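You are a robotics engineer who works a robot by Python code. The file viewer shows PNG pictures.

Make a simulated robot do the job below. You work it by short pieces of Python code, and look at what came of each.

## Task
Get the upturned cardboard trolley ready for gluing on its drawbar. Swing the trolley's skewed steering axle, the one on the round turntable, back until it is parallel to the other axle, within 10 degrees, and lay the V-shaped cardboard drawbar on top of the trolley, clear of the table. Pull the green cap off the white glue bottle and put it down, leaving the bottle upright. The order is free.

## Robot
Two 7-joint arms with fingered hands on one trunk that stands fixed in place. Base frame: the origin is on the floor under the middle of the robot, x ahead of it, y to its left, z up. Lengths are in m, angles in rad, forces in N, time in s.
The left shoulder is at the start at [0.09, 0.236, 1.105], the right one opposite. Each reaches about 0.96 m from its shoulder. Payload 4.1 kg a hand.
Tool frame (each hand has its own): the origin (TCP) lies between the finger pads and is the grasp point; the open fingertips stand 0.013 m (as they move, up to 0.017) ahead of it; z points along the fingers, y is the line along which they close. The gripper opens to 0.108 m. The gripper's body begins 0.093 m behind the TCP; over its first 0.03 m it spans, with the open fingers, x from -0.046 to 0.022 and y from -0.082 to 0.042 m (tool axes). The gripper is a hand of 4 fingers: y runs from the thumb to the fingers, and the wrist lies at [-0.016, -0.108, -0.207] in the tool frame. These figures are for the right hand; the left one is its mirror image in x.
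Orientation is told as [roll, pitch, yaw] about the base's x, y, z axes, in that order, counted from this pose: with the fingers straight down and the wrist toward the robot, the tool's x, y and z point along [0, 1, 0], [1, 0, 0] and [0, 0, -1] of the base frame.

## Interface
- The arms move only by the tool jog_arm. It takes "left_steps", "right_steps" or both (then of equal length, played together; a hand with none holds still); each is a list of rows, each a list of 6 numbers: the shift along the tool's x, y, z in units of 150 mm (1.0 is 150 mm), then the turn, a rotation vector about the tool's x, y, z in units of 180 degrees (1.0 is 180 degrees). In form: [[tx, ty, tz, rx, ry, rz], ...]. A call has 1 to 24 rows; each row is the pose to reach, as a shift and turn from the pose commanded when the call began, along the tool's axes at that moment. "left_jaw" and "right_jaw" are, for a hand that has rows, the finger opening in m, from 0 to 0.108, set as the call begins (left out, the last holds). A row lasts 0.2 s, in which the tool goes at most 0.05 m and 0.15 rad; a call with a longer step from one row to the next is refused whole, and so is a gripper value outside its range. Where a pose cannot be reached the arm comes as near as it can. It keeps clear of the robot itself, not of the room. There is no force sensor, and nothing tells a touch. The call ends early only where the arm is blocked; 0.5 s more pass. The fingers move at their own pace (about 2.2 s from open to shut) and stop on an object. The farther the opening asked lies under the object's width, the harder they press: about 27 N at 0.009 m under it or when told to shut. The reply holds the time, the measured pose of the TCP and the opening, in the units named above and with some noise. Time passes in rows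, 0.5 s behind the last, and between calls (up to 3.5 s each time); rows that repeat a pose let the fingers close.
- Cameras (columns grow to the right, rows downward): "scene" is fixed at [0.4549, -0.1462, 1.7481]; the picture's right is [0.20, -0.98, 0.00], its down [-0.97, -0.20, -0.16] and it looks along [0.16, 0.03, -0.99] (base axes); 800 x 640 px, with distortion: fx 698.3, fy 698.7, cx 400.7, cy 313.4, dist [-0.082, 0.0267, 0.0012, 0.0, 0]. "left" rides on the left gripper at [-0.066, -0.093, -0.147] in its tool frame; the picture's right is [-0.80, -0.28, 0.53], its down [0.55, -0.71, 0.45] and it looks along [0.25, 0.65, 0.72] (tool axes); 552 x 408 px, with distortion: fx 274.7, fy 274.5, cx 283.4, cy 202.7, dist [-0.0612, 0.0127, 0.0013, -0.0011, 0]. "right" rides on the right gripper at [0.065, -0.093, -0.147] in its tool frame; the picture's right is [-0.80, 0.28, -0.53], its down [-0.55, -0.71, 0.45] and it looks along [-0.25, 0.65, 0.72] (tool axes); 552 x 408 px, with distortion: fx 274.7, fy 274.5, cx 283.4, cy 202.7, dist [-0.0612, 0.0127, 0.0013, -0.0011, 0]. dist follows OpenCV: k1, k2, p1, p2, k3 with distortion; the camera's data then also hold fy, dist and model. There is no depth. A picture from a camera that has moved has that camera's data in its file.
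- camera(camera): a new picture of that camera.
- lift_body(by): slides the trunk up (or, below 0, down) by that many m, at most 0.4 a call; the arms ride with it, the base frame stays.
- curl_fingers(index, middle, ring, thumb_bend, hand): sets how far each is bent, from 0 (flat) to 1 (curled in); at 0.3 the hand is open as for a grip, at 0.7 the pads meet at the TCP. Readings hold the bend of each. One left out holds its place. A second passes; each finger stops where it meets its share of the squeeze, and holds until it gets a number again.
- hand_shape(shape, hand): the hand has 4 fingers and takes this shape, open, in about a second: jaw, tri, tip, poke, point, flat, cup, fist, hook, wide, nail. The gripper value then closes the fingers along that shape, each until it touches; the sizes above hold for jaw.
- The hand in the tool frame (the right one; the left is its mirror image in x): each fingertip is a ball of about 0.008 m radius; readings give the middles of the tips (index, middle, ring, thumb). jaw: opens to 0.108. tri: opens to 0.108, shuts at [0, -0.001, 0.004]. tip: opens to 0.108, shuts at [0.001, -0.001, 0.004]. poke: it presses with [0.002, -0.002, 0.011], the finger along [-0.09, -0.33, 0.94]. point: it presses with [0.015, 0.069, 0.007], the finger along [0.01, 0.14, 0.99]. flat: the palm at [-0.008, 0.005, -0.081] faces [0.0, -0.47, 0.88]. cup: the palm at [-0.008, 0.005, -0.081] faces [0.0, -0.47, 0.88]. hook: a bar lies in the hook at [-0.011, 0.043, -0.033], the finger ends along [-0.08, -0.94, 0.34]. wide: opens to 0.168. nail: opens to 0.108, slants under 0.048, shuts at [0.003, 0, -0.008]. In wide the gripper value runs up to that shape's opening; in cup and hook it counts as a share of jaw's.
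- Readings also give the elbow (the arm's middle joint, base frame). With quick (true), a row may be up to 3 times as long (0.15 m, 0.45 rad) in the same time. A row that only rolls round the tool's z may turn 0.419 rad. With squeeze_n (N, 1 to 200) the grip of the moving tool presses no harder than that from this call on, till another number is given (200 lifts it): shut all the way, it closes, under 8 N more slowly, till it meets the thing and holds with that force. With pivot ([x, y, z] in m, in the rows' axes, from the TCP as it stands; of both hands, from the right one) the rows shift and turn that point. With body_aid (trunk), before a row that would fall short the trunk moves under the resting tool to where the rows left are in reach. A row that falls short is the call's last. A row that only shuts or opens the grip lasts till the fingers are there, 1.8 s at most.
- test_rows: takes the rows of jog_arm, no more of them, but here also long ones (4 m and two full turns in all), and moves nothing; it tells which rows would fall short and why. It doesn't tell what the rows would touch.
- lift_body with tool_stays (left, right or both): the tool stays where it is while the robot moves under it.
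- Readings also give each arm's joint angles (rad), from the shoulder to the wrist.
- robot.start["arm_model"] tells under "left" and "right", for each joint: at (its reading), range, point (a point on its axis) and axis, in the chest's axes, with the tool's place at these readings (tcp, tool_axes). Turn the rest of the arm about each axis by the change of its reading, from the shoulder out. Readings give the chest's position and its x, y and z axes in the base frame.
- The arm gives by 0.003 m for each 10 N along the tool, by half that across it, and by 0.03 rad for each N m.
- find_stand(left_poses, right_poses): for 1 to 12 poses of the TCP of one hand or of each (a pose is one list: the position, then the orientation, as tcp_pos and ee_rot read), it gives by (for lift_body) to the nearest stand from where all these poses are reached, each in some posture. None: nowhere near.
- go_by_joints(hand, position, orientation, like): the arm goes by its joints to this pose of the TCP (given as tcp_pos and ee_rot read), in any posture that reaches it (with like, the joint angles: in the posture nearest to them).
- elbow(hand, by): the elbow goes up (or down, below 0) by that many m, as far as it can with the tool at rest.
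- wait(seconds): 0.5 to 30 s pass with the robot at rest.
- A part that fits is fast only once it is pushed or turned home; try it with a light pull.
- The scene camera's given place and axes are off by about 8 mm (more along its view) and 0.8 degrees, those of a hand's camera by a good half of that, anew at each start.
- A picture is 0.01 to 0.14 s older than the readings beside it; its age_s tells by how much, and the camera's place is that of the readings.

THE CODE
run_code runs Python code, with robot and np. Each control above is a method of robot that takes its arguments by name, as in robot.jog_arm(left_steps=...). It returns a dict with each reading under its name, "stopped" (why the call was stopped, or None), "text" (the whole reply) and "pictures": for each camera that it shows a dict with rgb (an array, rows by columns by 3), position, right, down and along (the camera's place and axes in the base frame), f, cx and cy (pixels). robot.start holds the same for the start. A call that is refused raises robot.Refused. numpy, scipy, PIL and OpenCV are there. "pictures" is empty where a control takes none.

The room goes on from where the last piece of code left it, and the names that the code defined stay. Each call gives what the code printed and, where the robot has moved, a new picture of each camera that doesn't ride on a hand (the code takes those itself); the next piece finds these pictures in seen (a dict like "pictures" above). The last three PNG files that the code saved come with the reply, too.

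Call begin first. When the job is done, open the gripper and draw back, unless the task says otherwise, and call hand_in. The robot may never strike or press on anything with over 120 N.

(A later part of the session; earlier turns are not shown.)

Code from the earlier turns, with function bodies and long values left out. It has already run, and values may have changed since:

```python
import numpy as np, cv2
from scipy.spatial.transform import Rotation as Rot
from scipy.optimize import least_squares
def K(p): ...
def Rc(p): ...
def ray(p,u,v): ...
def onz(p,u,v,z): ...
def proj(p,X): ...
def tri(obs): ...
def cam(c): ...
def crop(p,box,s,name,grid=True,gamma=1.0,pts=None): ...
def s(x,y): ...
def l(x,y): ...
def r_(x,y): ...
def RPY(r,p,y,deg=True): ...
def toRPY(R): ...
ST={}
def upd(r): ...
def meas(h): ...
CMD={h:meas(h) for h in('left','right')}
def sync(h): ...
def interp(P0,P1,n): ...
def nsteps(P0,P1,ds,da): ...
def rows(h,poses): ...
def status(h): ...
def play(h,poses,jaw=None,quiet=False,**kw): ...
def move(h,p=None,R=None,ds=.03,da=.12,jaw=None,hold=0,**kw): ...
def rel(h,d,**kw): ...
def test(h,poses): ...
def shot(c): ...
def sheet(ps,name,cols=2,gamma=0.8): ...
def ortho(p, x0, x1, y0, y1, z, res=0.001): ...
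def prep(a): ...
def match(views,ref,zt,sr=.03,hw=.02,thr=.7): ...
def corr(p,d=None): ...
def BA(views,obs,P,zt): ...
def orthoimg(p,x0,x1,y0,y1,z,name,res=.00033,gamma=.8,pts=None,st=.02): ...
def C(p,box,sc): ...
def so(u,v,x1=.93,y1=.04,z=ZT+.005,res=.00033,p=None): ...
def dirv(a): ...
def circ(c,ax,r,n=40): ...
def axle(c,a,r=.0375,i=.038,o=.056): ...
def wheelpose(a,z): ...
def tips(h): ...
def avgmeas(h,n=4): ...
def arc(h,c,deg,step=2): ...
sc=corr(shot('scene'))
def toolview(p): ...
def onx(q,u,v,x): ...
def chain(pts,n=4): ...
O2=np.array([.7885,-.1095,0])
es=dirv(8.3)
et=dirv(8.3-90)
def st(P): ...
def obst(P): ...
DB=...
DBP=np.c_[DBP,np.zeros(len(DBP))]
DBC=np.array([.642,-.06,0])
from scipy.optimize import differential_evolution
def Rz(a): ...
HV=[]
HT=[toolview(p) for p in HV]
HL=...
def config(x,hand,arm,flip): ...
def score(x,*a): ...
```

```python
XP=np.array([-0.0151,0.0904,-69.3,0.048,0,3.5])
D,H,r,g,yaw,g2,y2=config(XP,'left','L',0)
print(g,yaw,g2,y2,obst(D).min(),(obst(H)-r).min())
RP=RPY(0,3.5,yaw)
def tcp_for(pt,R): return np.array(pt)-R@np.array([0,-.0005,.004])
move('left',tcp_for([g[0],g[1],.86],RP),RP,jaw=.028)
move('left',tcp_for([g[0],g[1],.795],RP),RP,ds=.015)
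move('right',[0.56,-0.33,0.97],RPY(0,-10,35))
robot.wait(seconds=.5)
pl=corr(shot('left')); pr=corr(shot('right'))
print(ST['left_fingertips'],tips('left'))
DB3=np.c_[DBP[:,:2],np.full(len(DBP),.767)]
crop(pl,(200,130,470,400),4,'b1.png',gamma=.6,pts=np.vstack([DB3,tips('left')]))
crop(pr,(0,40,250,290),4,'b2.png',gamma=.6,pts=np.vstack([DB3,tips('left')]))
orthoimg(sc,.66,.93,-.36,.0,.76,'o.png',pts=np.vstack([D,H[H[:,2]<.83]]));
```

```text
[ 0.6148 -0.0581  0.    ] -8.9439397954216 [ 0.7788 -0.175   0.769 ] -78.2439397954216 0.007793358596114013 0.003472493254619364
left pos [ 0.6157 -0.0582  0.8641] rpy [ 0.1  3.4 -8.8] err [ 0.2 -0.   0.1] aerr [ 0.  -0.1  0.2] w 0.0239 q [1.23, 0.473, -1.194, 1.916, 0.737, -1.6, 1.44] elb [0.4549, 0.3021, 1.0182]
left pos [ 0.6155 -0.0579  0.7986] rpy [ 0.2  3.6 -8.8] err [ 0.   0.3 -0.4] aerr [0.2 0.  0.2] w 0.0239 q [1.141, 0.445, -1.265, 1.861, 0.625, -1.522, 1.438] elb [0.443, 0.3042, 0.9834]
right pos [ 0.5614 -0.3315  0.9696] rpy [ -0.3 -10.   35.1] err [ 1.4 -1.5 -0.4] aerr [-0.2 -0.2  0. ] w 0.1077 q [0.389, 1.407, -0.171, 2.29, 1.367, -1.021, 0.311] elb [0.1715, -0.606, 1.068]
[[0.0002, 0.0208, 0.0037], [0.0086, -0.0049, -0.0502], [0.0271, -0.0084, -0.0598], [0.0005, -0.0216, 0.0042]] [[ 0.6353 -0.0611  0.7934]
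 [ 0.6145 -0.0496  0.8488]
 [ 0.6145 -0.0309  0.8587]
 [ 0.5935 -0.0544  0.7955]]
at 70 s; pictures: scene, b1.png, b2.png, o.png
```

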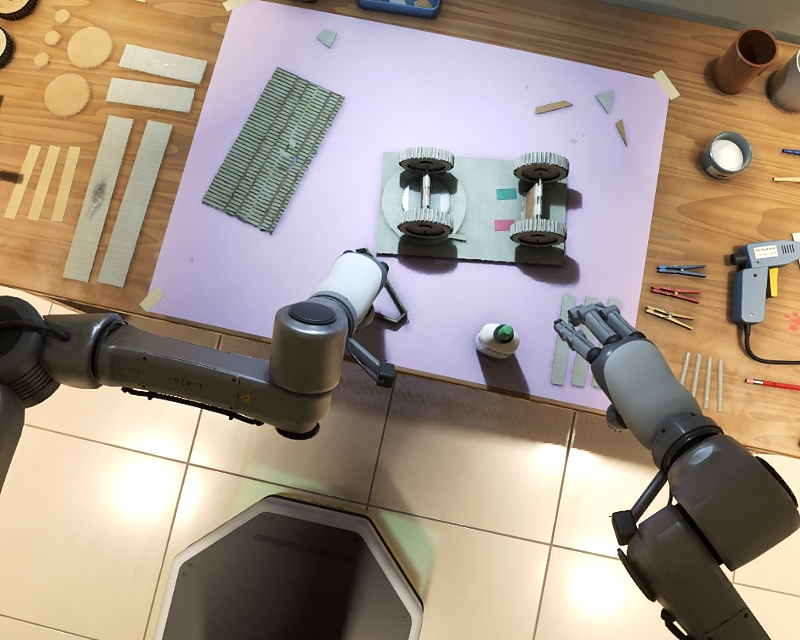

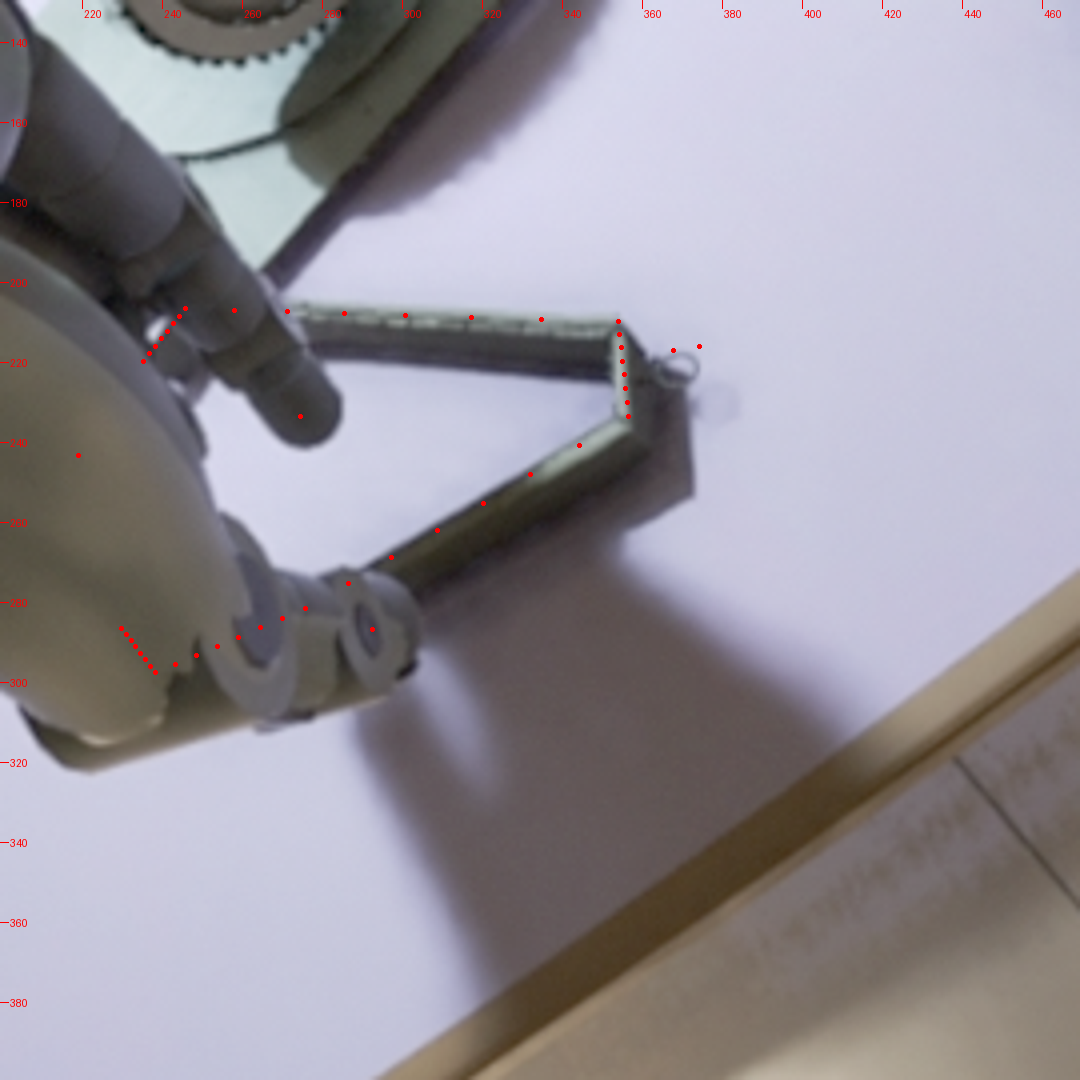

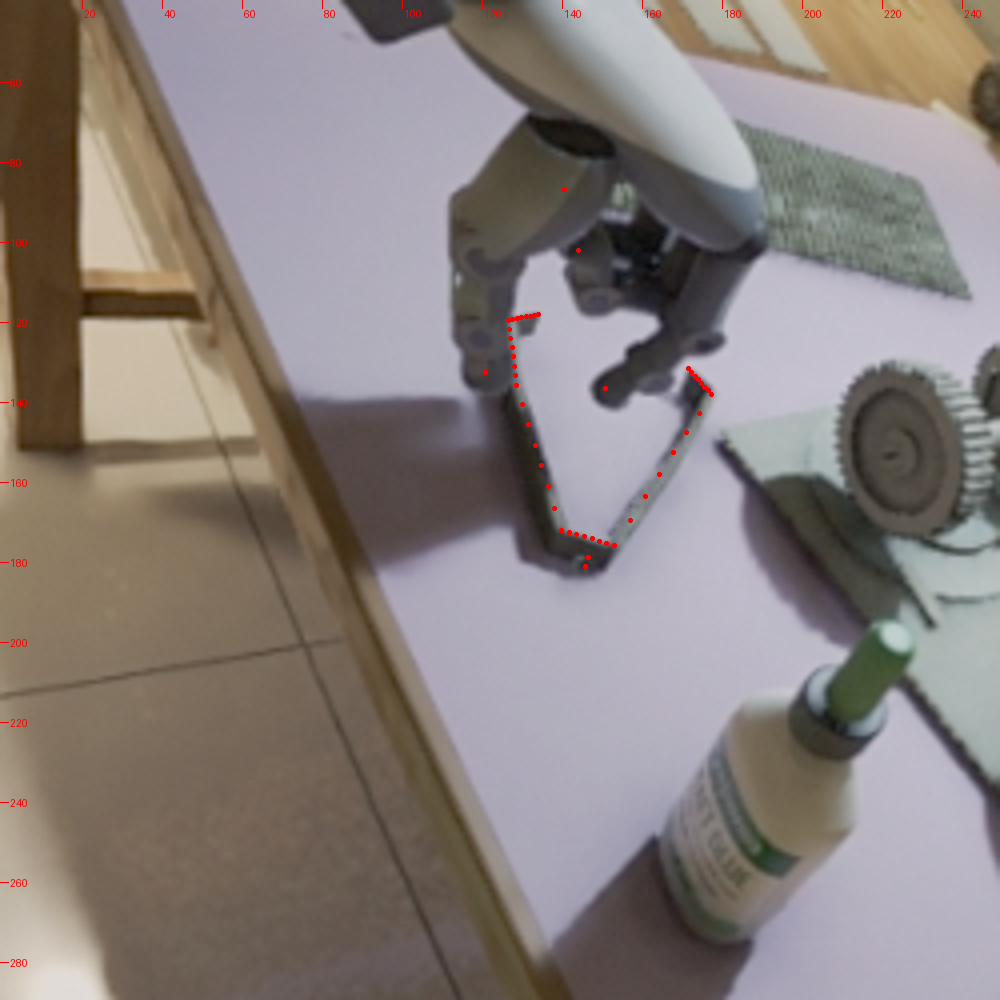

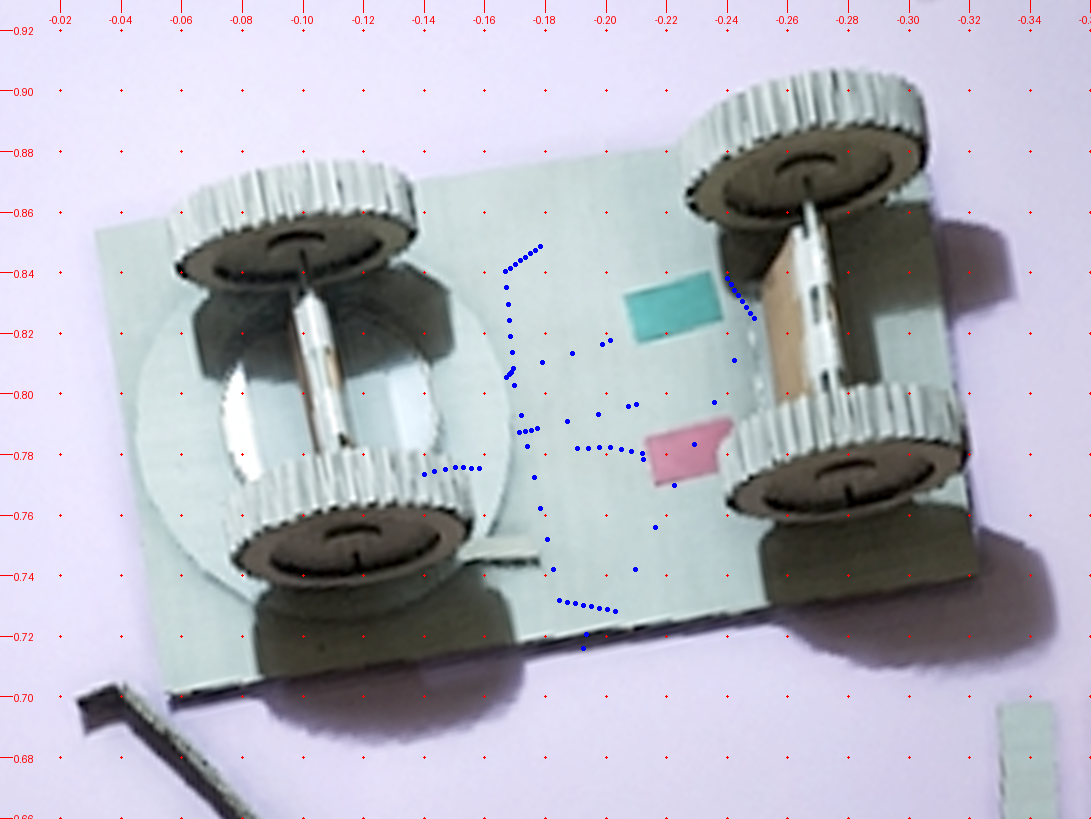

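```python
move('left',tcp_for([g[0],g[1],.7632],RP),RP,ds=.008,jaw=.02,hold=1)
print(tips('left'))
pl=corr(shot('left')); crop(pl,(200,150,420,370),4,'b1.png',gamma=.6,pts=np.vstack([DB3,tips('left')]))
play('left',[CMD['left']]*10,jaw=0.0,squeeze_n=7)
print(ST['left_fingertips'],tips('left'))
pl=corr(shot('left')); pr=corr(shot('right'))
crop(pl,(200,150,420,370),4,'b2.png',gamma=.6,pts=np.vstack([DB3,tips('left')]))
crop(pr,(90,80,220,200),7,'b3.png',gamma=.6,pts=np.vstack([tips('left')]))
```

```text
left pos [ 0.6163 -0.0577  0.7682] rpy [ 0.2  3.6 -8.8] err [0.8 0.5 1. ] aerr [0.2 0.  0.2] w 0.0183 q [1.112, 0.436, -1.309, 1.826, 0.581, -1.473, 1.45] elb [0.435, 0.3027, 0.9664]
[[ 0.6339 -0.0604  0.7623]
 [ 0.6158 -0.0491  0.8186]
 [ 0.6163 -0.0309  0.8292]
 [ 0.5988 -0.0537  0.7662]]
left pos [ 0.6161 -0.0576  0.7679] rpy [ 0.1  3.6 -8.8] err [0.6 0.6 0.7] aerr [0.1 0.  0.2] w 0.0001 q [1.112, 0.436, -1.309, 1.827, 0.579, -1.473, 1.45] elb [0.435, 0.3027, 0.9664]
[[-0.0017, 0.0064, 0.0051], [0.0093, -0.0019, -0.0629], [0.0267, -0.0051, -0.0714], [-0.0009, -0.0079, 0.0035]] [[ 0.6218 -0.0602  0.7624]
 [ 0.6195 -0.0488  0.8308]
 [ 0.6195 -0.0313  0.8395]
 [ 0.608  -0.0572  0.7649]]
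at 74 s; pictures: scene, b1.png, b2.png, b3.png
```

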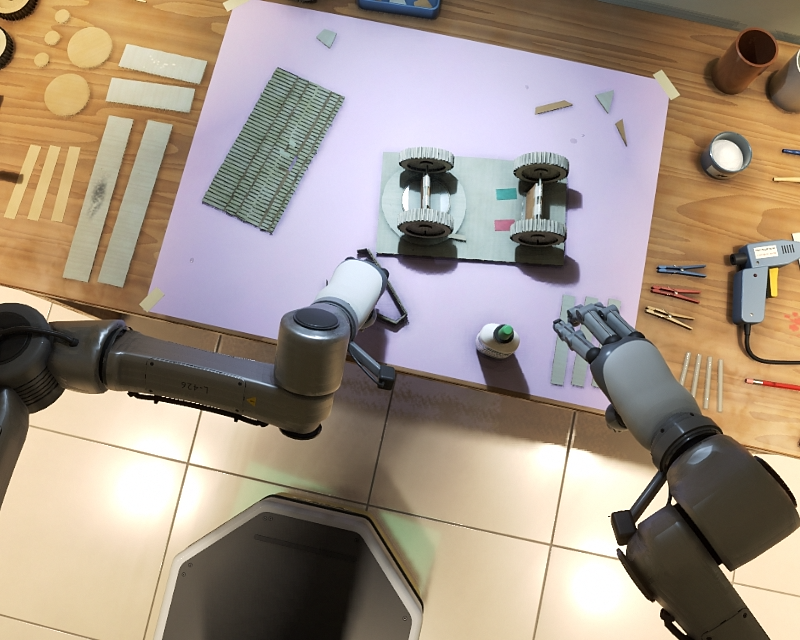

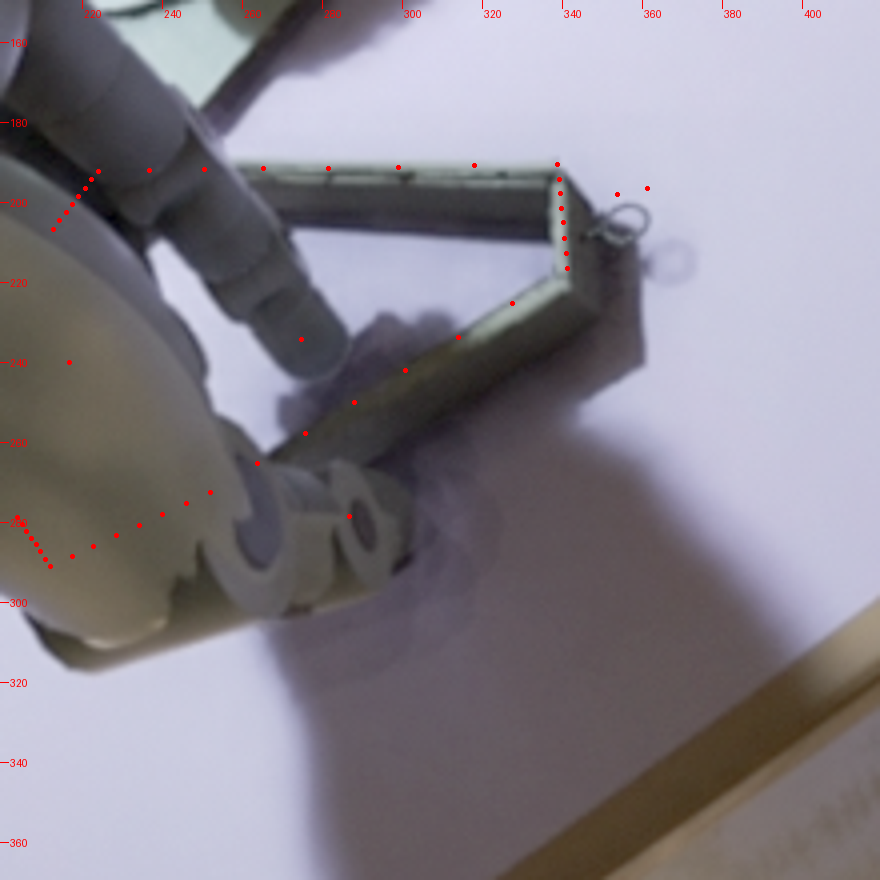

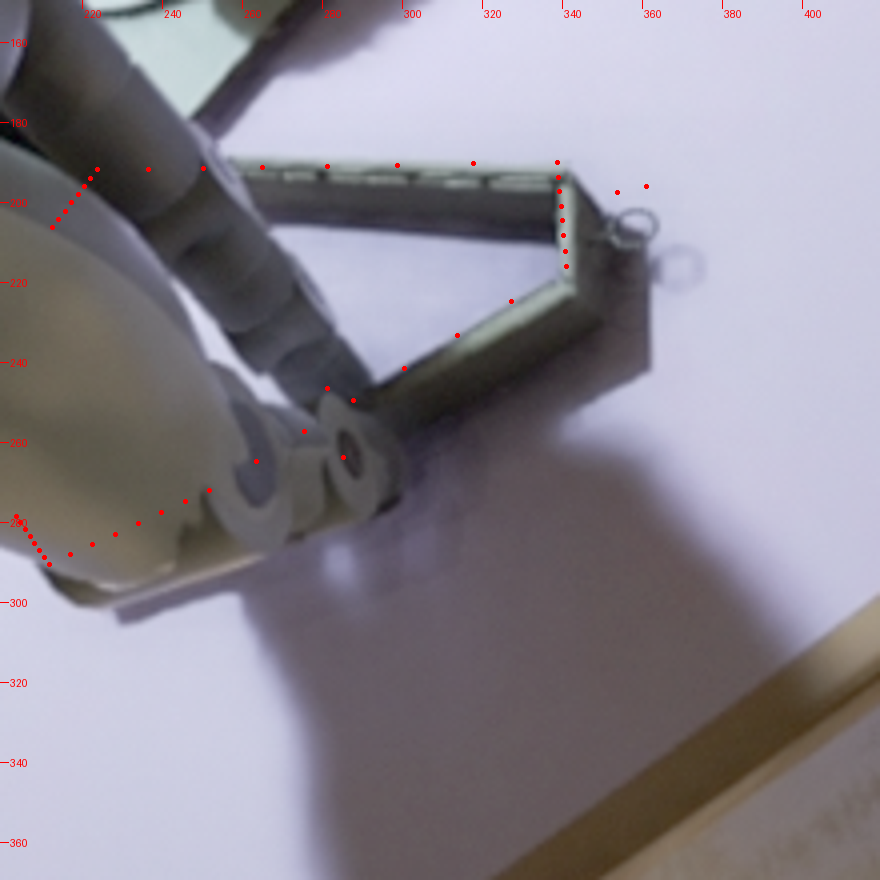

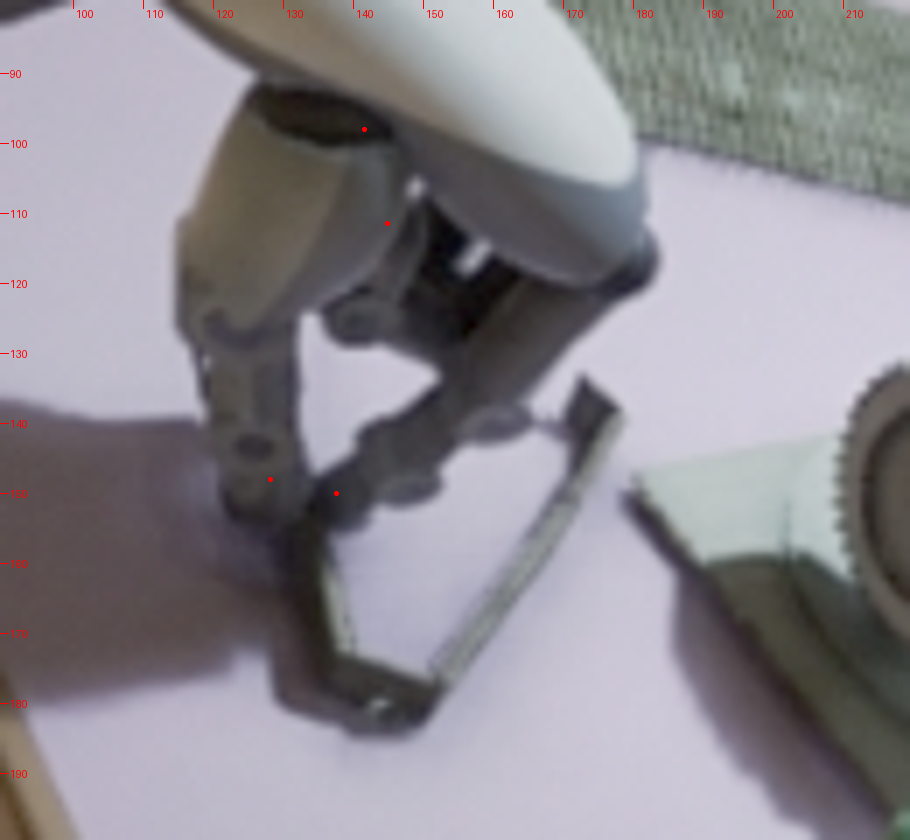

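```python
PICK=(CMD['left'][0].copy(),CMD['left'][1].copy()); PICKM=meas('left'); pl0=pl
rel('left',[0,0,.02],ds=.005)
print(ST['left_fingertips'])
def carried(P,ref=None):
    ref=ref or PICKM; t,R=meas('left'); return (P-ref[0])@ref[1]@R.T+t
pl=corr(shot('left')); pr=corr(shot('right'))
crop(pl,(200,150,420,370),4,'b2.png',gamma=.6,pts=carried(DB3))
crop(pr,(90,70,220,200),7,'b3.png',gamma=.6,pts=carried(DB3))
```

```text
left pos [ 0.6156 -0.0574  0.7888] rpy [ 0.2  3.6 -8.8] err [0.1 0.8 1.6] aerr [0.2 0.  0.2] w 0.0001 q [1.133, 0.443, -1.281, 1.852, 0.611, -1.504, 1.443] elb [0.4444, 0.305, 0.9751]
[[-0.0017, 0.0064, 0.0051], [0.0093, -0.0019, -0.0629], [0.0267, -0.0051, -0.0714], [-0.0009, -0.0079, 0.0035]]
at 75 s; pictures: scene, b2.png, b3.png
```

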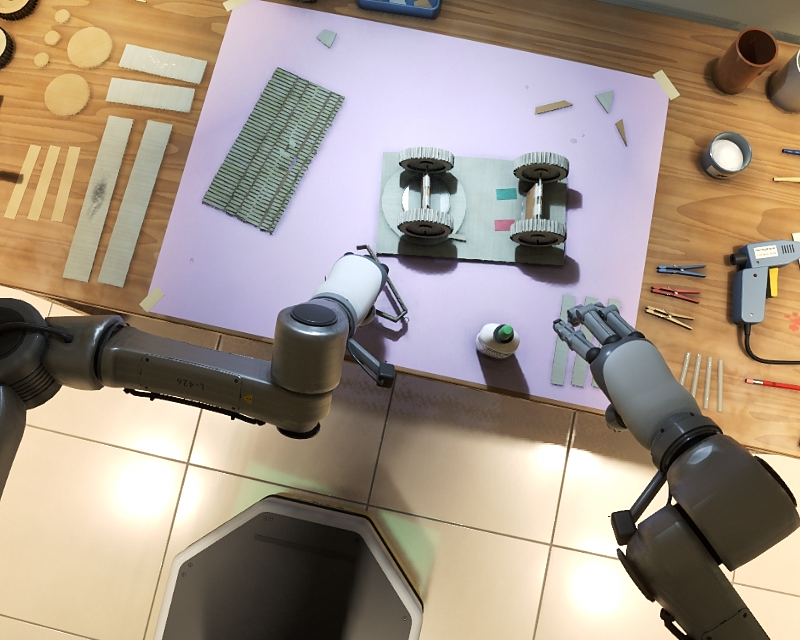

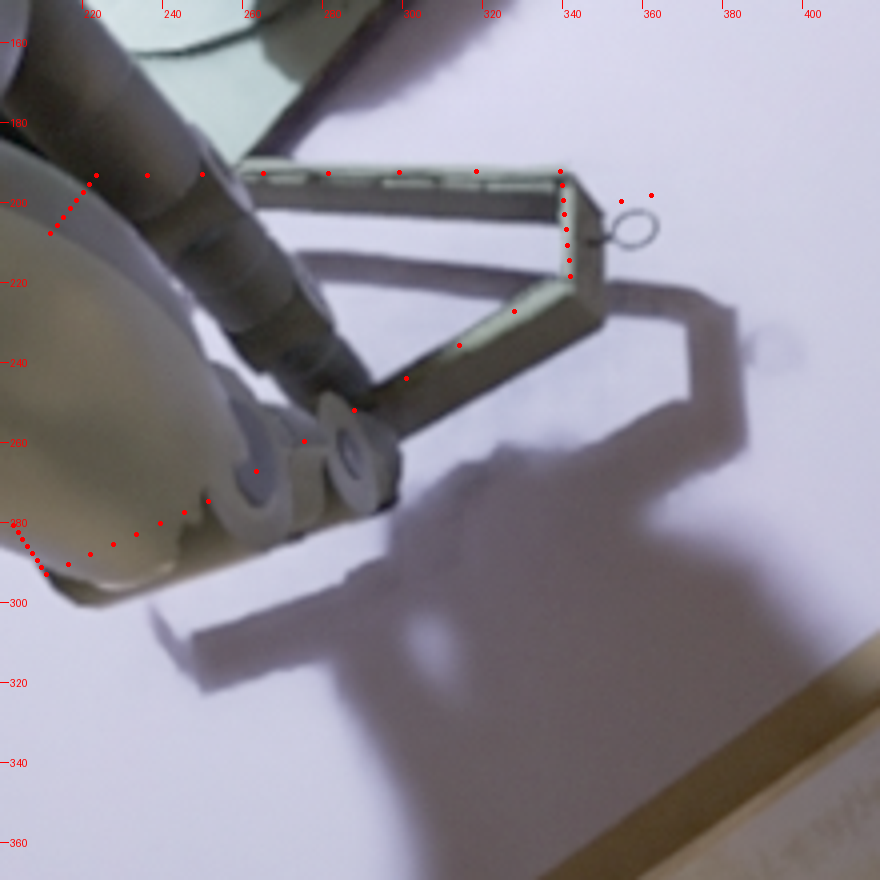

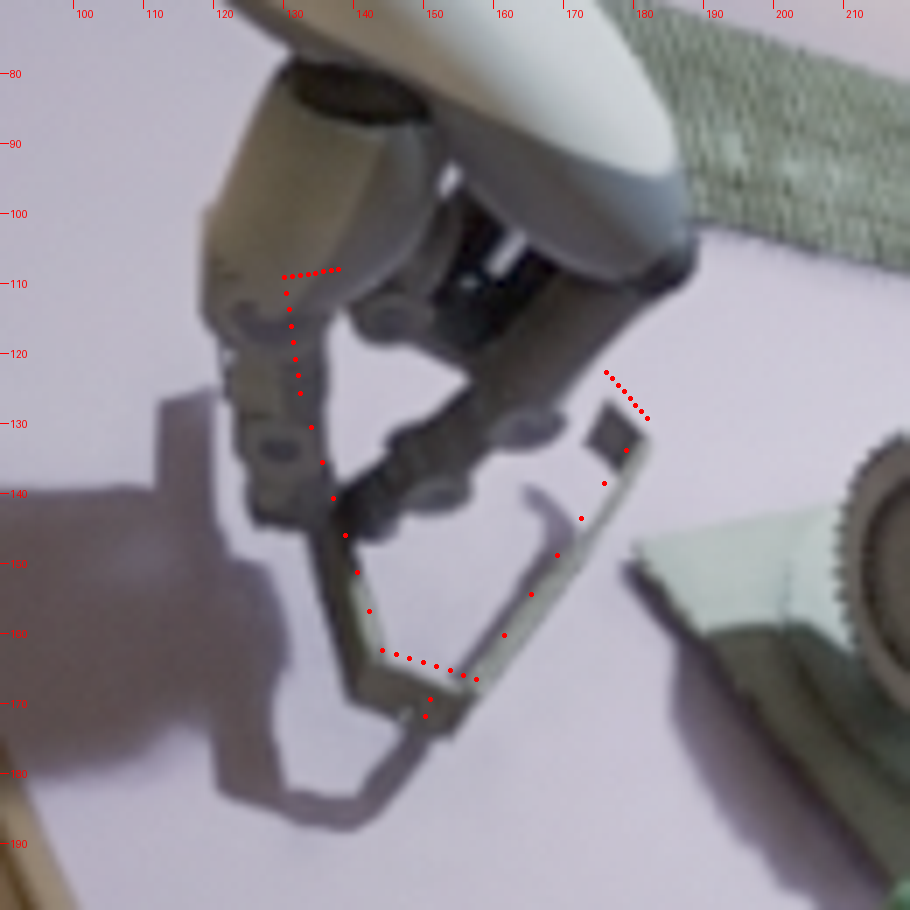

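```python
RPL=RPY(0,3.5,y2)
move('left',[PICK[0][0],PICK[0][1],.90],ds=.015)
PLACE=tcp_for([g2[0],g2[1],.7632+.005],RPL)
print(test('left',[(np.r_[PLACE[:2],.9],RPL),(PLACE,RPL)]))
move('left',np.r_[PLACE[:2],.885],RPL,ds=.015,da=.08)
move('right',[0.62,-0.29,0.99],RPY(0,-15,5))
robot.wait(seconds=.5)
pl=corr(shot('left')); pr=corr(shot('right')); sc2=corr(shot('scene'))
crop(pl,(180,120,470,400),4,'b2.png',gamma=.6,pts=carried(DB3))
crop(pr,(20,20,300,280),4,'b3.png',gamma=.6,pts=carried(DB3))
```

```text
left pos [ 0.6163 -0.0586  0.9009] rpy [ 0.1  3.6 -8.8] err [ 0.8 -0.4  0.9] aerr [0.1 0.  0.2] w 0.0001 q [1.286, 0.483, -1.145, 1.934, 0.81, -1.646, 1.429] elb [0.4633, 0.305, 1.037]
left hand would fall short: row 1, 2 (row 1: the arm is stretched; short by 0.016 m and 0.087 rad; no clear posture reaches the last pose from here; with body_aid the robot looks for a place from which the rows are in reach)
left fingertips at the last pose, as now bent (base frame): [[0.779, -0.183, 0.767], [0.789, -0.175, 0.836], [0.806, -0.169, 0.844], [0.777, -0.168, 0.77]]
left pos [ 0.7706 -0.1678  0.8847] rpy [ -0.1   3.5 -73.1] err [-8.3  7.9 -0.3] aerr [-0.   0.1  5.2] w 0.0002 q [1.595, -0.051, -0.894, 0.391, 1.515, -1.15, -0.632] elb [0.4432, 0.0779, 1.1136]
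right pos [ 0.6217 -0.2906  0.9906] rpy [  0.2 -15.1   4.9] err [ 1.7 -0.6  0.6] aerr [ 0.2 -0.1 -0.1] w 0.1077 q [0.651, 1.134, -0.449, 2.33, 0.707, -1.419, 0.986] elb [0.2684, -0.5603, 1.0096]
at 83 s; pictures: scene, b2.png, b3.png
```

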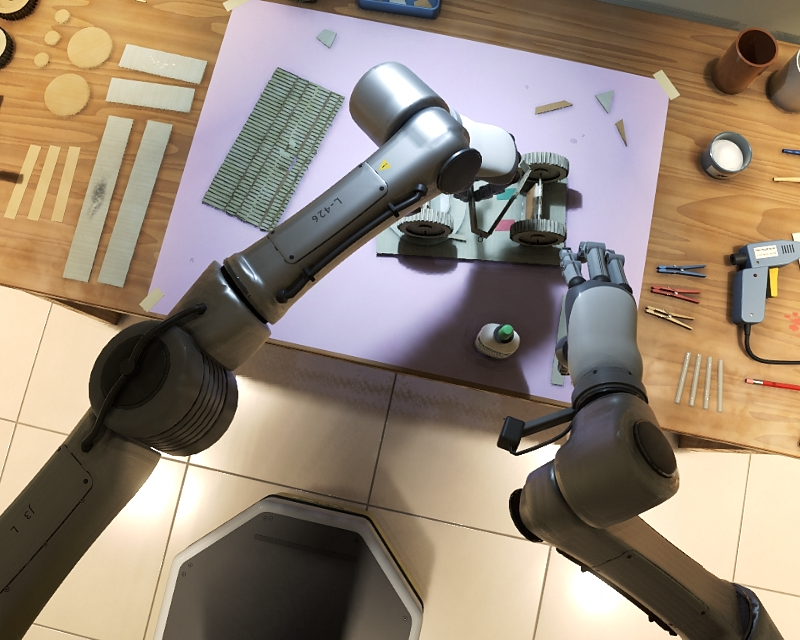

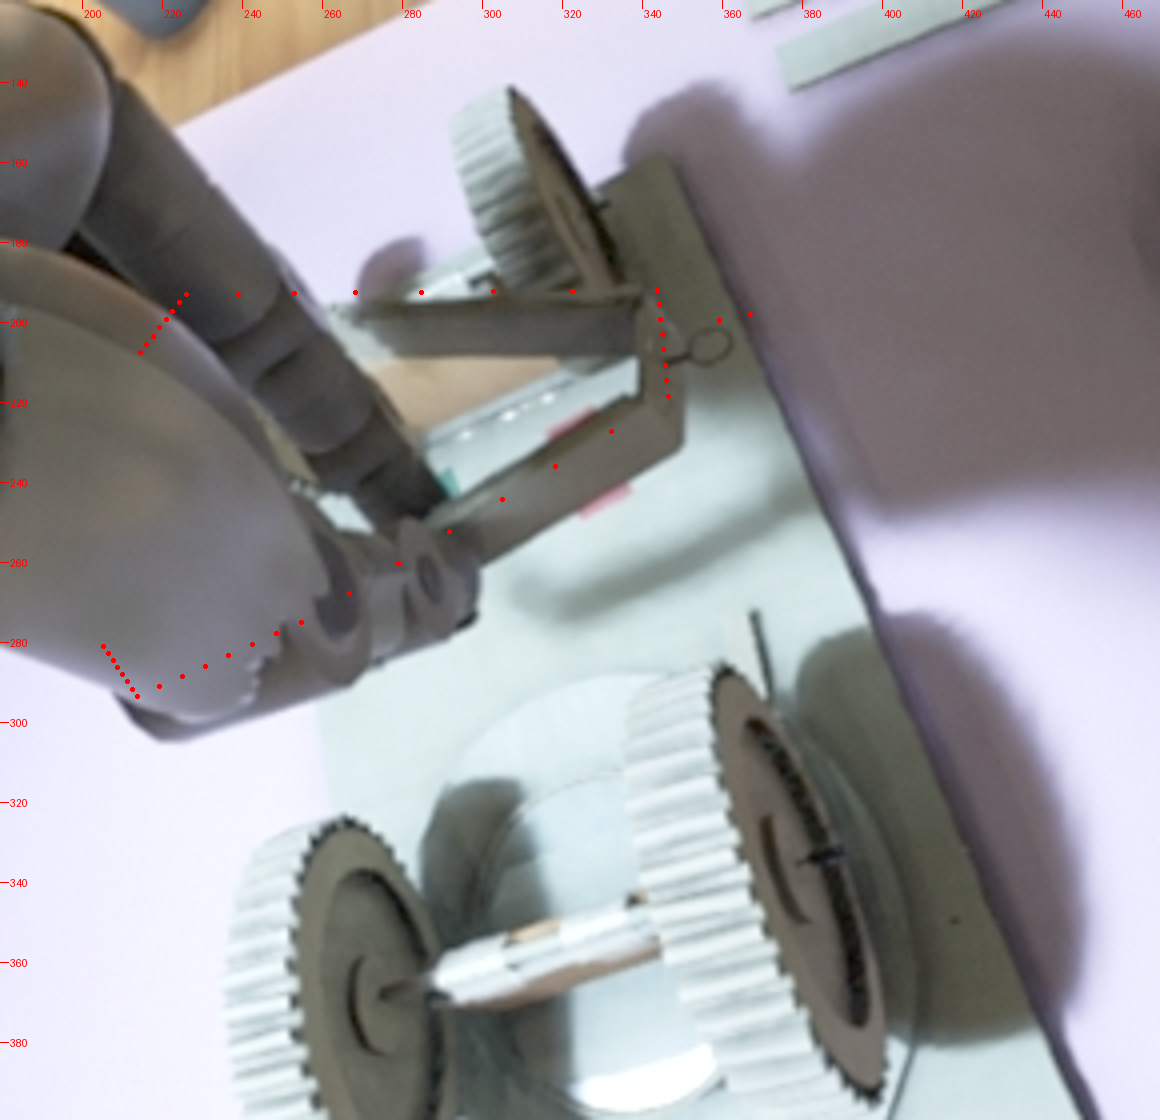

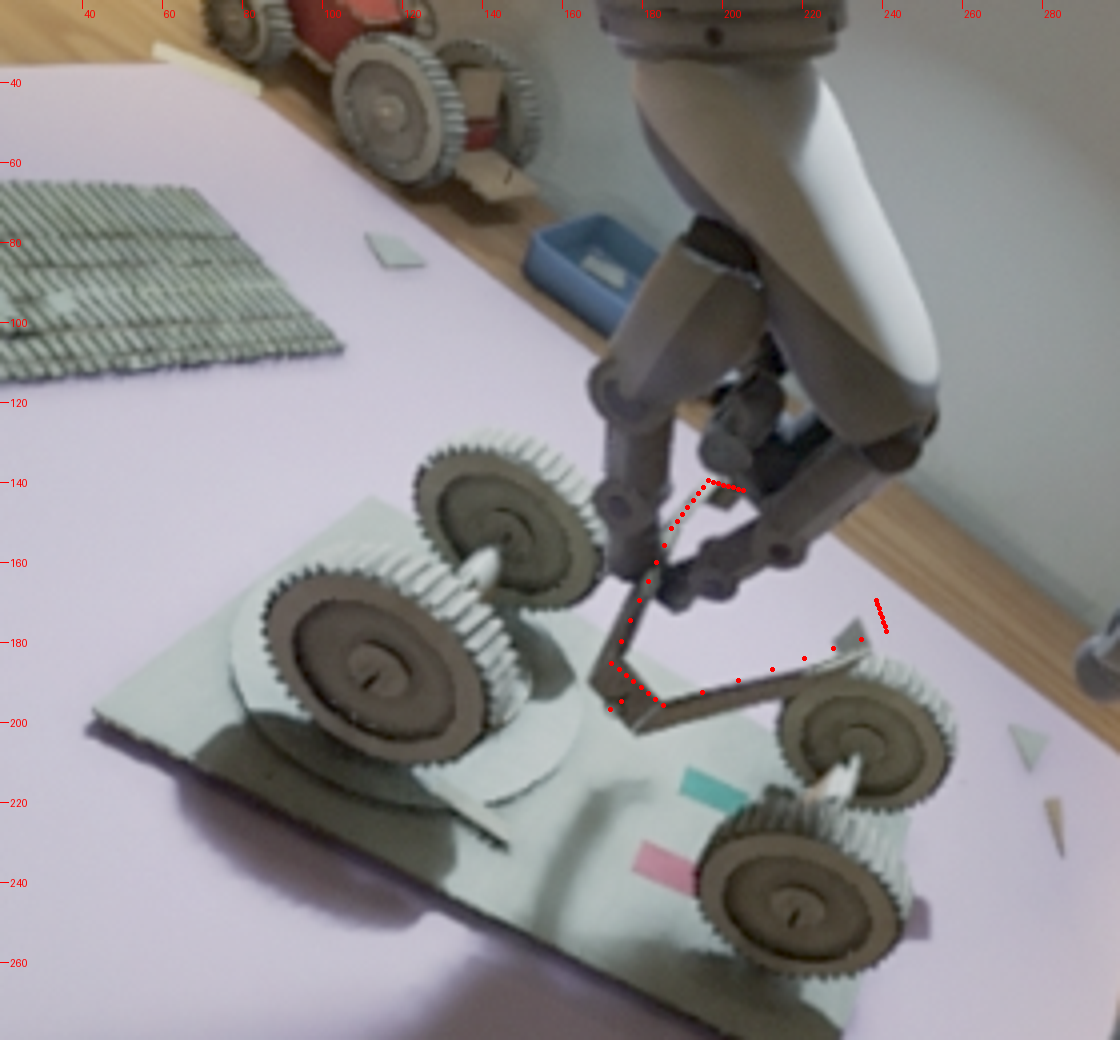

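```python
print(robot.find_stand(left_poses=[[*map(float,PLACE),*map(float,toRPY(RPL))],[*map(float,PLACE+[0,0,.09]),*map(float,toRPY(RPL))]]))
print(ST['chest position'],ST['left_fingertips'])
crop(pr,(155,120,255,215),10,'b3.png',gamma=.7)
crop(pl,(240,170,380,280),8,'b2.png',gamma=.9)
crop(sc2,(455,150,555,250),10,'b1.png',gamma=.7)
```

```text
{'stopped': None, 'text': 'by: None', 'by': None, 'pictures': {}}
[0.0054, -0.0021, 1.1117] [[-0.0019, 0.0074, 0.0046], [0.0093, -0.0019, -0.0629], [0.0267, -0.0051, -0.0714], [-0.0009, -0.0079, 0.0035]]
at 83 s; pictures: scene, b3.png, b2.png, b1.png
```

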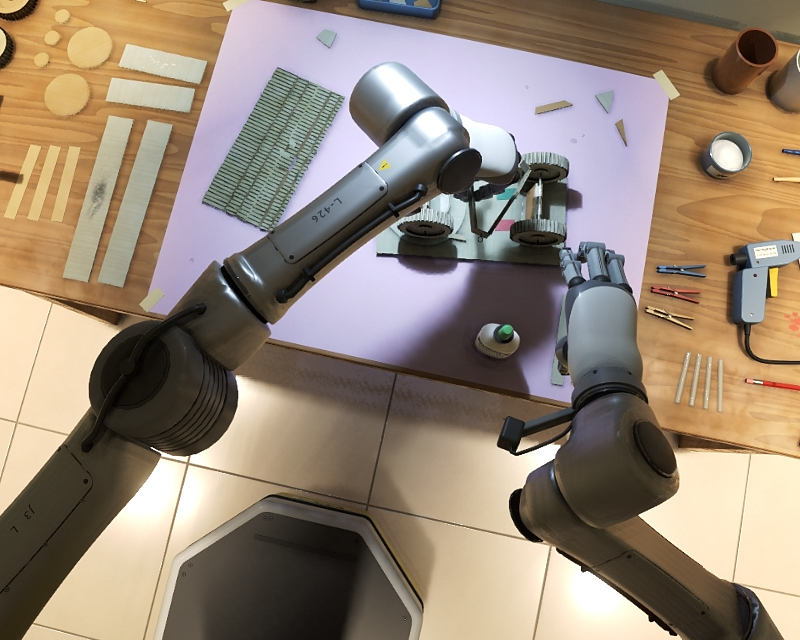

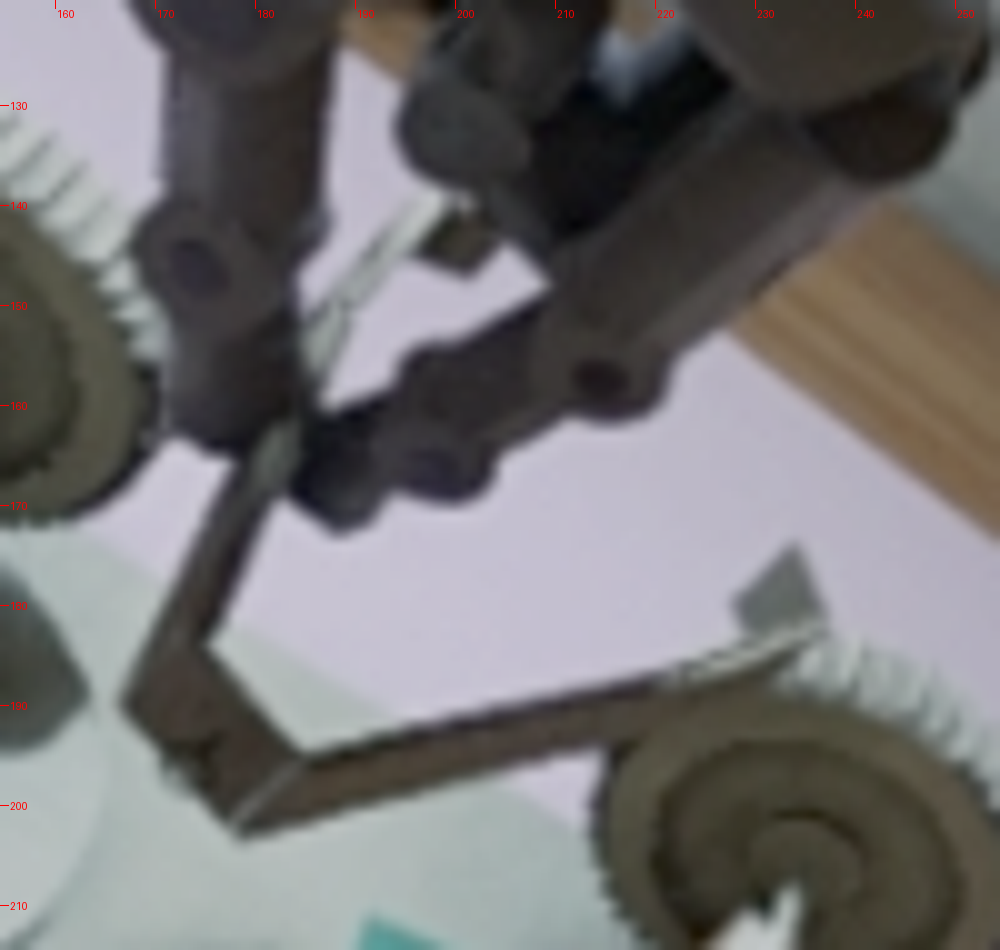

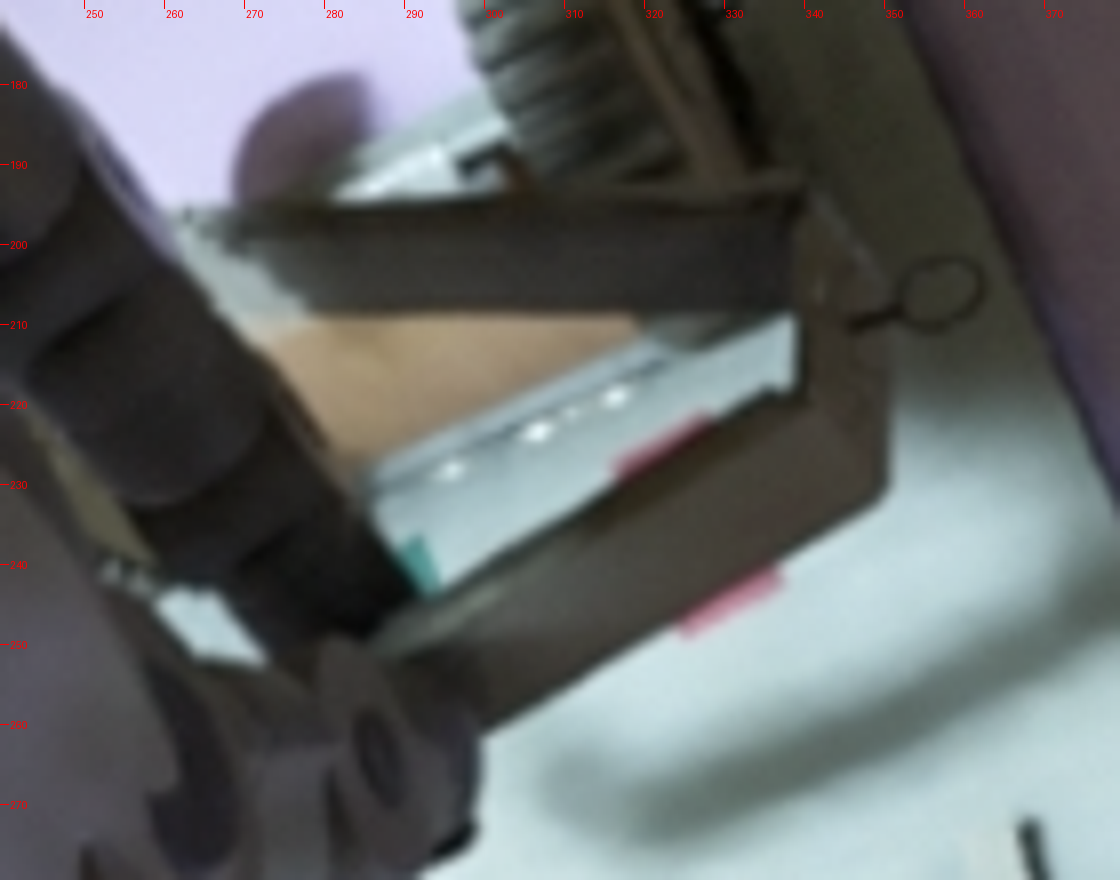

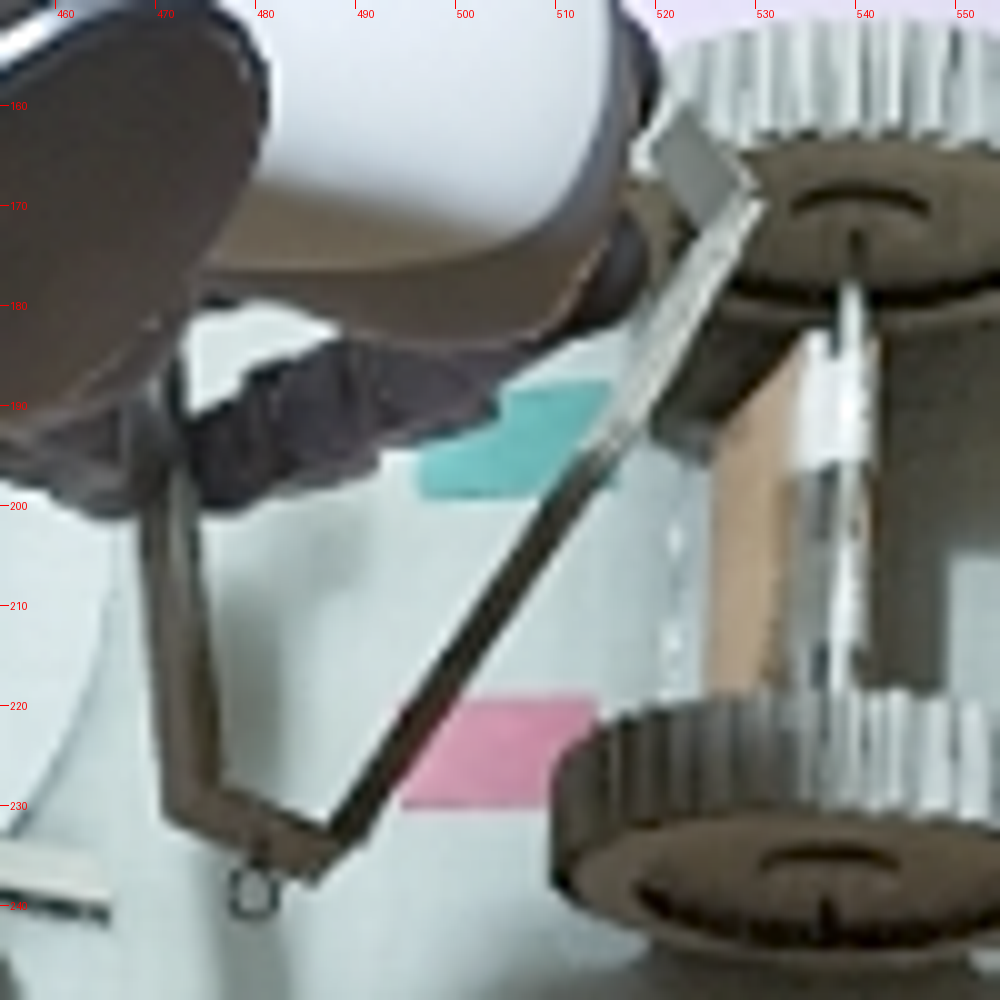

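```python
a=C(pr,(155,120),10); b=C(pl,(240,170),8); c=C(sc2,(455,150),10)
M3=dict(tipL=[.6073,-.1055,.7661],tipR=[.6232,-.1152,.7656],endL=[.6289,.0024,.7675],endR=[.7002,-.0412,.7695],tabR=[.6965,-.0256,.7675],ring=[.6116,-.119,.7615])
OB=[('tipL',a(192,638)),('tipL',b(800,410)),('tipL',c(195,785)),('tipR',a(305,762)),('tipR',b(795,188)),('tipR',c(347,830)),('endR',a(820,630)),('endR',c(757,203)),('endL',a(432,200)),('tabR',a(797,543)),('tabR',c(680,107)),('ring',b(938,293)),('ring',c(253,893))]
G0=np.array([g[0],g[1],.7632])
def fitdb(OB):
    t,R=meas('left')
    def res(x):
        out=[]
        for n,(p,u,v) in OB:
            X=carried(np.array([M3[n]]))[0]; X=t+Rot.from_rotvec(x[3:]).apply(X-t)+x[:3]
            o,d=ray(p,u,v); out.append(np.cross(X-o,d))
        return np.concatenate(out)
    s_=least_squares(res,np.zeros(6)); print(s_.x[:3],np.degrees(s_.x[3:]),abs(s_.fun).max())
    def T(P): return (Rot.from_rotvec(s_.x[3:]).apply(carried(P)-t)+s_.x[:3])@R
    return T
T=fitdb(OB)
DTOP=T(DB3); DBOT=T(np.c_[DBP[:-2,:2],np.full(len(DBP)-2,.7525)])
t,R=meas('left'); W=DBOT@R.T+t; print(W[::8],W[-1])
# reach measure
AM=robot.start['arm_model']['left']
w0=(np.array(AM['point'][5])-AM['tcp'])@np.array(AM['tool_axes']).T; print(w0)
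SH=np.array(ST['chest position'])+np.array(AM['point'][1])
print('now',np.linalg.norm(t+R@w0-SH),'place',np.linalg.norm(PLACE+RPL@w0-SH),(PLACE+RPL@w0-SH))
```

```text
[ 0.0038 -0.0007  0.0004] [ 9.7626  4.4003 -0.2363] 0.0018199417660453021
[[ 0.8418 -0.1622  0.8652]
 [ 0.8326 -0.1516  0.8677]
 [ 0.7957 -0.1581  0.8696]
 [ 0.7261 -0.1791  0.8717]
 [ 0.7241 -0.1973  0.8687]
 [ 0.8235 -0.2336  0.8544]] [ 0.836  -0.2236  0.8551]
[ 0.0163 -0.1082 -0.2069]
now 0.735706464603307 place 0.7658575951996034 [ 0.6849 -0.3135 -0.1385]
at 83 s; pictures: none, as the robot has not moved
```

```python
SH2=SH+[0,0,-.08]
def cfg2(x):
    R=RPY(*x[2:5]); B=DBOT@R.T; z=.759-B[:,2].min(); t=np.array([x[0],x[1],z])
    return t,R,DTOP@R.T+t,B+t,HL[:,:3]@R.T+t
def sc2f(x,pr_=False):
    t,R,Dt,Db,H=cfg2(x)
    cd=min(obst(Dt).min(),obst(Db+[0,0,.006]).min())-.002; ch=(obst(H)-HL[:,3]).min(); over=np.maximum(abs(st(Dt)[:,0])-.094,0).max()
    reach=np.linalg.norm(t+R@w0-SH2); tilt=np.ptp(Db[:,2])
    if pr_: print('t',t,'rpy',x[2:],'cd %.4f ch %.4f over %.4f reach %.4f tilt %.4f'%(cd,ch,over,reach,tilt), st(Dt)[[0,8,24,32,40,47,-1]])
    return -min(cd,ch)+over+max(reach-.727,0)+.3*max(tilt-.012,0)+.03*tilt
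for seed in (0,1):
    o=differential_evolution(sc2f,[(.74,.82),(-.2,-.15),(-20,20),(-15,10),(-95,-55)],seed=seed,maxiter=150,popsize=20,tol=1e-4,polish=False)
    sc2f(o.x,True)
XB=o.x
```

```text
t [ 0.8088 -0.166   0.7802] rpy [  6.6334  -0.2853 -57.9992] cd 0.0012 ch 0.0012 over 0.0000 reach 0.7266 tilt 0.0120 [[ 0.0836  0.0472  0.7843]
 [ 0.0731  0.0377  0.7853]
 [-0.0293  0.0771  0.776 ]
 [-0.0288  0.0955  0.7733]
 [ 0.075   0.1204  0.7733]
 [ 0.0861  0.109   0.7754]
 [-0.043   0.0878  0.774 ]]
t [ 0.8078 -0.1667  0.7796] rpy [  6.218   -0.8705 -56.9727] cd 0.0012 ch 0.0012 over 0.0000 reach 0.7243 tilt 0.0110 [[ 0.0823  0.0464  0.7835]
 [ 0.0717  0.0371  0.7844]
 [-0.03    0.0784  0.7758]
 [-0.0292  0.0969  0.7734]
 [ 0.0751  0.1199  0.7734]
 [ 0.086   0.1083  0.7753]
 [-0.0436  0.0894  0.7739]]
at 83 s; pictures: none, as the robot has not moved
```

```python
SH2=SH+[0,0,-.11]
HL2=HL.copy(); HL2[:12,1]+=np.interp(HL[:12,2],[-.09,.004],[0,.003]); HL2[12:24,1]-=np.interp(HL[12:24,2],[-.08,.004],[0,.003])
def cfg2(x):
    R=RPY(*x[2:5]); B=DBOT@R.T; z=.759-B[:,2].min(); t=np.array([x[0],x[1],z])
    return t,R,DTOP@R.T+t,B+t,HL2[:,:3]@R.T+t
def sc2f(x,pr_=False):
    t,R,Dt,Db,H=cfg2(x)
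    cd=min(obst(Dt).min(),obst(Db+[0,0,.008]).min())-.002; hh=obst(H)-HL[:,3]; ch=hh.min(); over=np.maximum(abs(st(Dt)[:,0])-.094,0).max()
    reach=np.linalg.norm(t+R@w0-SH2); tilt=np.ptp(Db[:,2])
    if pr_: print('t',t,'rpy',x[2:],'cd %.4f ch %.4f(%d) over %.4f reach %.4f tilt %.4f'%(cd,ch,hh.argmin(),over,reach,tilt), st(Dt)[[8,24,32,40],:2].ravel())
    return -min(cd,ch)+over+max(reach-.731,0)+.3*max(tilt-.02,0)+.03*tilt
SOL=[]
for yr in [(-100,-85),(-85,-75),(-75,-65),(-65,-50)]:
    o=differential_evolution(sc2f,[(.74,.82),(-.2,-.15),(-20,20),(-15,10),yr],seed=0,maxiter=120,popsize=20,tol=1e-4,polish=False)
    sc2f(o.x,True); SOL.append(o.x)
```

```text
t [ 0.7862 -0.1692  0.7835] rpy [ 10.6857  -1.2113 -88.1592] cd 0.0052 ch 0.0052(9) over 0.0000 reach 0.7310 tilt 0.0200 [ 0.0521  0.0709 -0.0553  0.054  -0.0639  0.0702  0.0131  0.1438]
t [ 0.7844 -0.1718  0.7794] rpy [  7.2121  -4.7667 -84.9997] cd 0.0042 ch 0.0042(10) over 0.0000 reach 0.7310 tilt 0.0123 [ 0.051   0.0695 -0.058   0.0589 -0.0659  0.0757  0.0153  0.1448]
t [ 0.7776 -0.1791  0.779 ] rpy [ -3.8183 -10.7068 -74.9957] cd 0.0021 ch 0.0021(8) over 0.0000 reach 0.7310 tilt 0.0113 [ 0.0438  0.0662 -0.0656  0.072  -0.071   0.0897  0.0198  0.1459]
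t [ 0.8152 -0.1609  0.784 ] rpy [ 10.3936   1.641  -63.6402] cd 0.0027 ch 0.0027(39) over 0.0000 reach 0.7310 tilt 0.0200 [ 0.0816  0.0401 -0.0235  0.0685 -0.0247  0.0867  0.0761  0.1219]
at 83 s; pictures: none, as the robot has not moved
```

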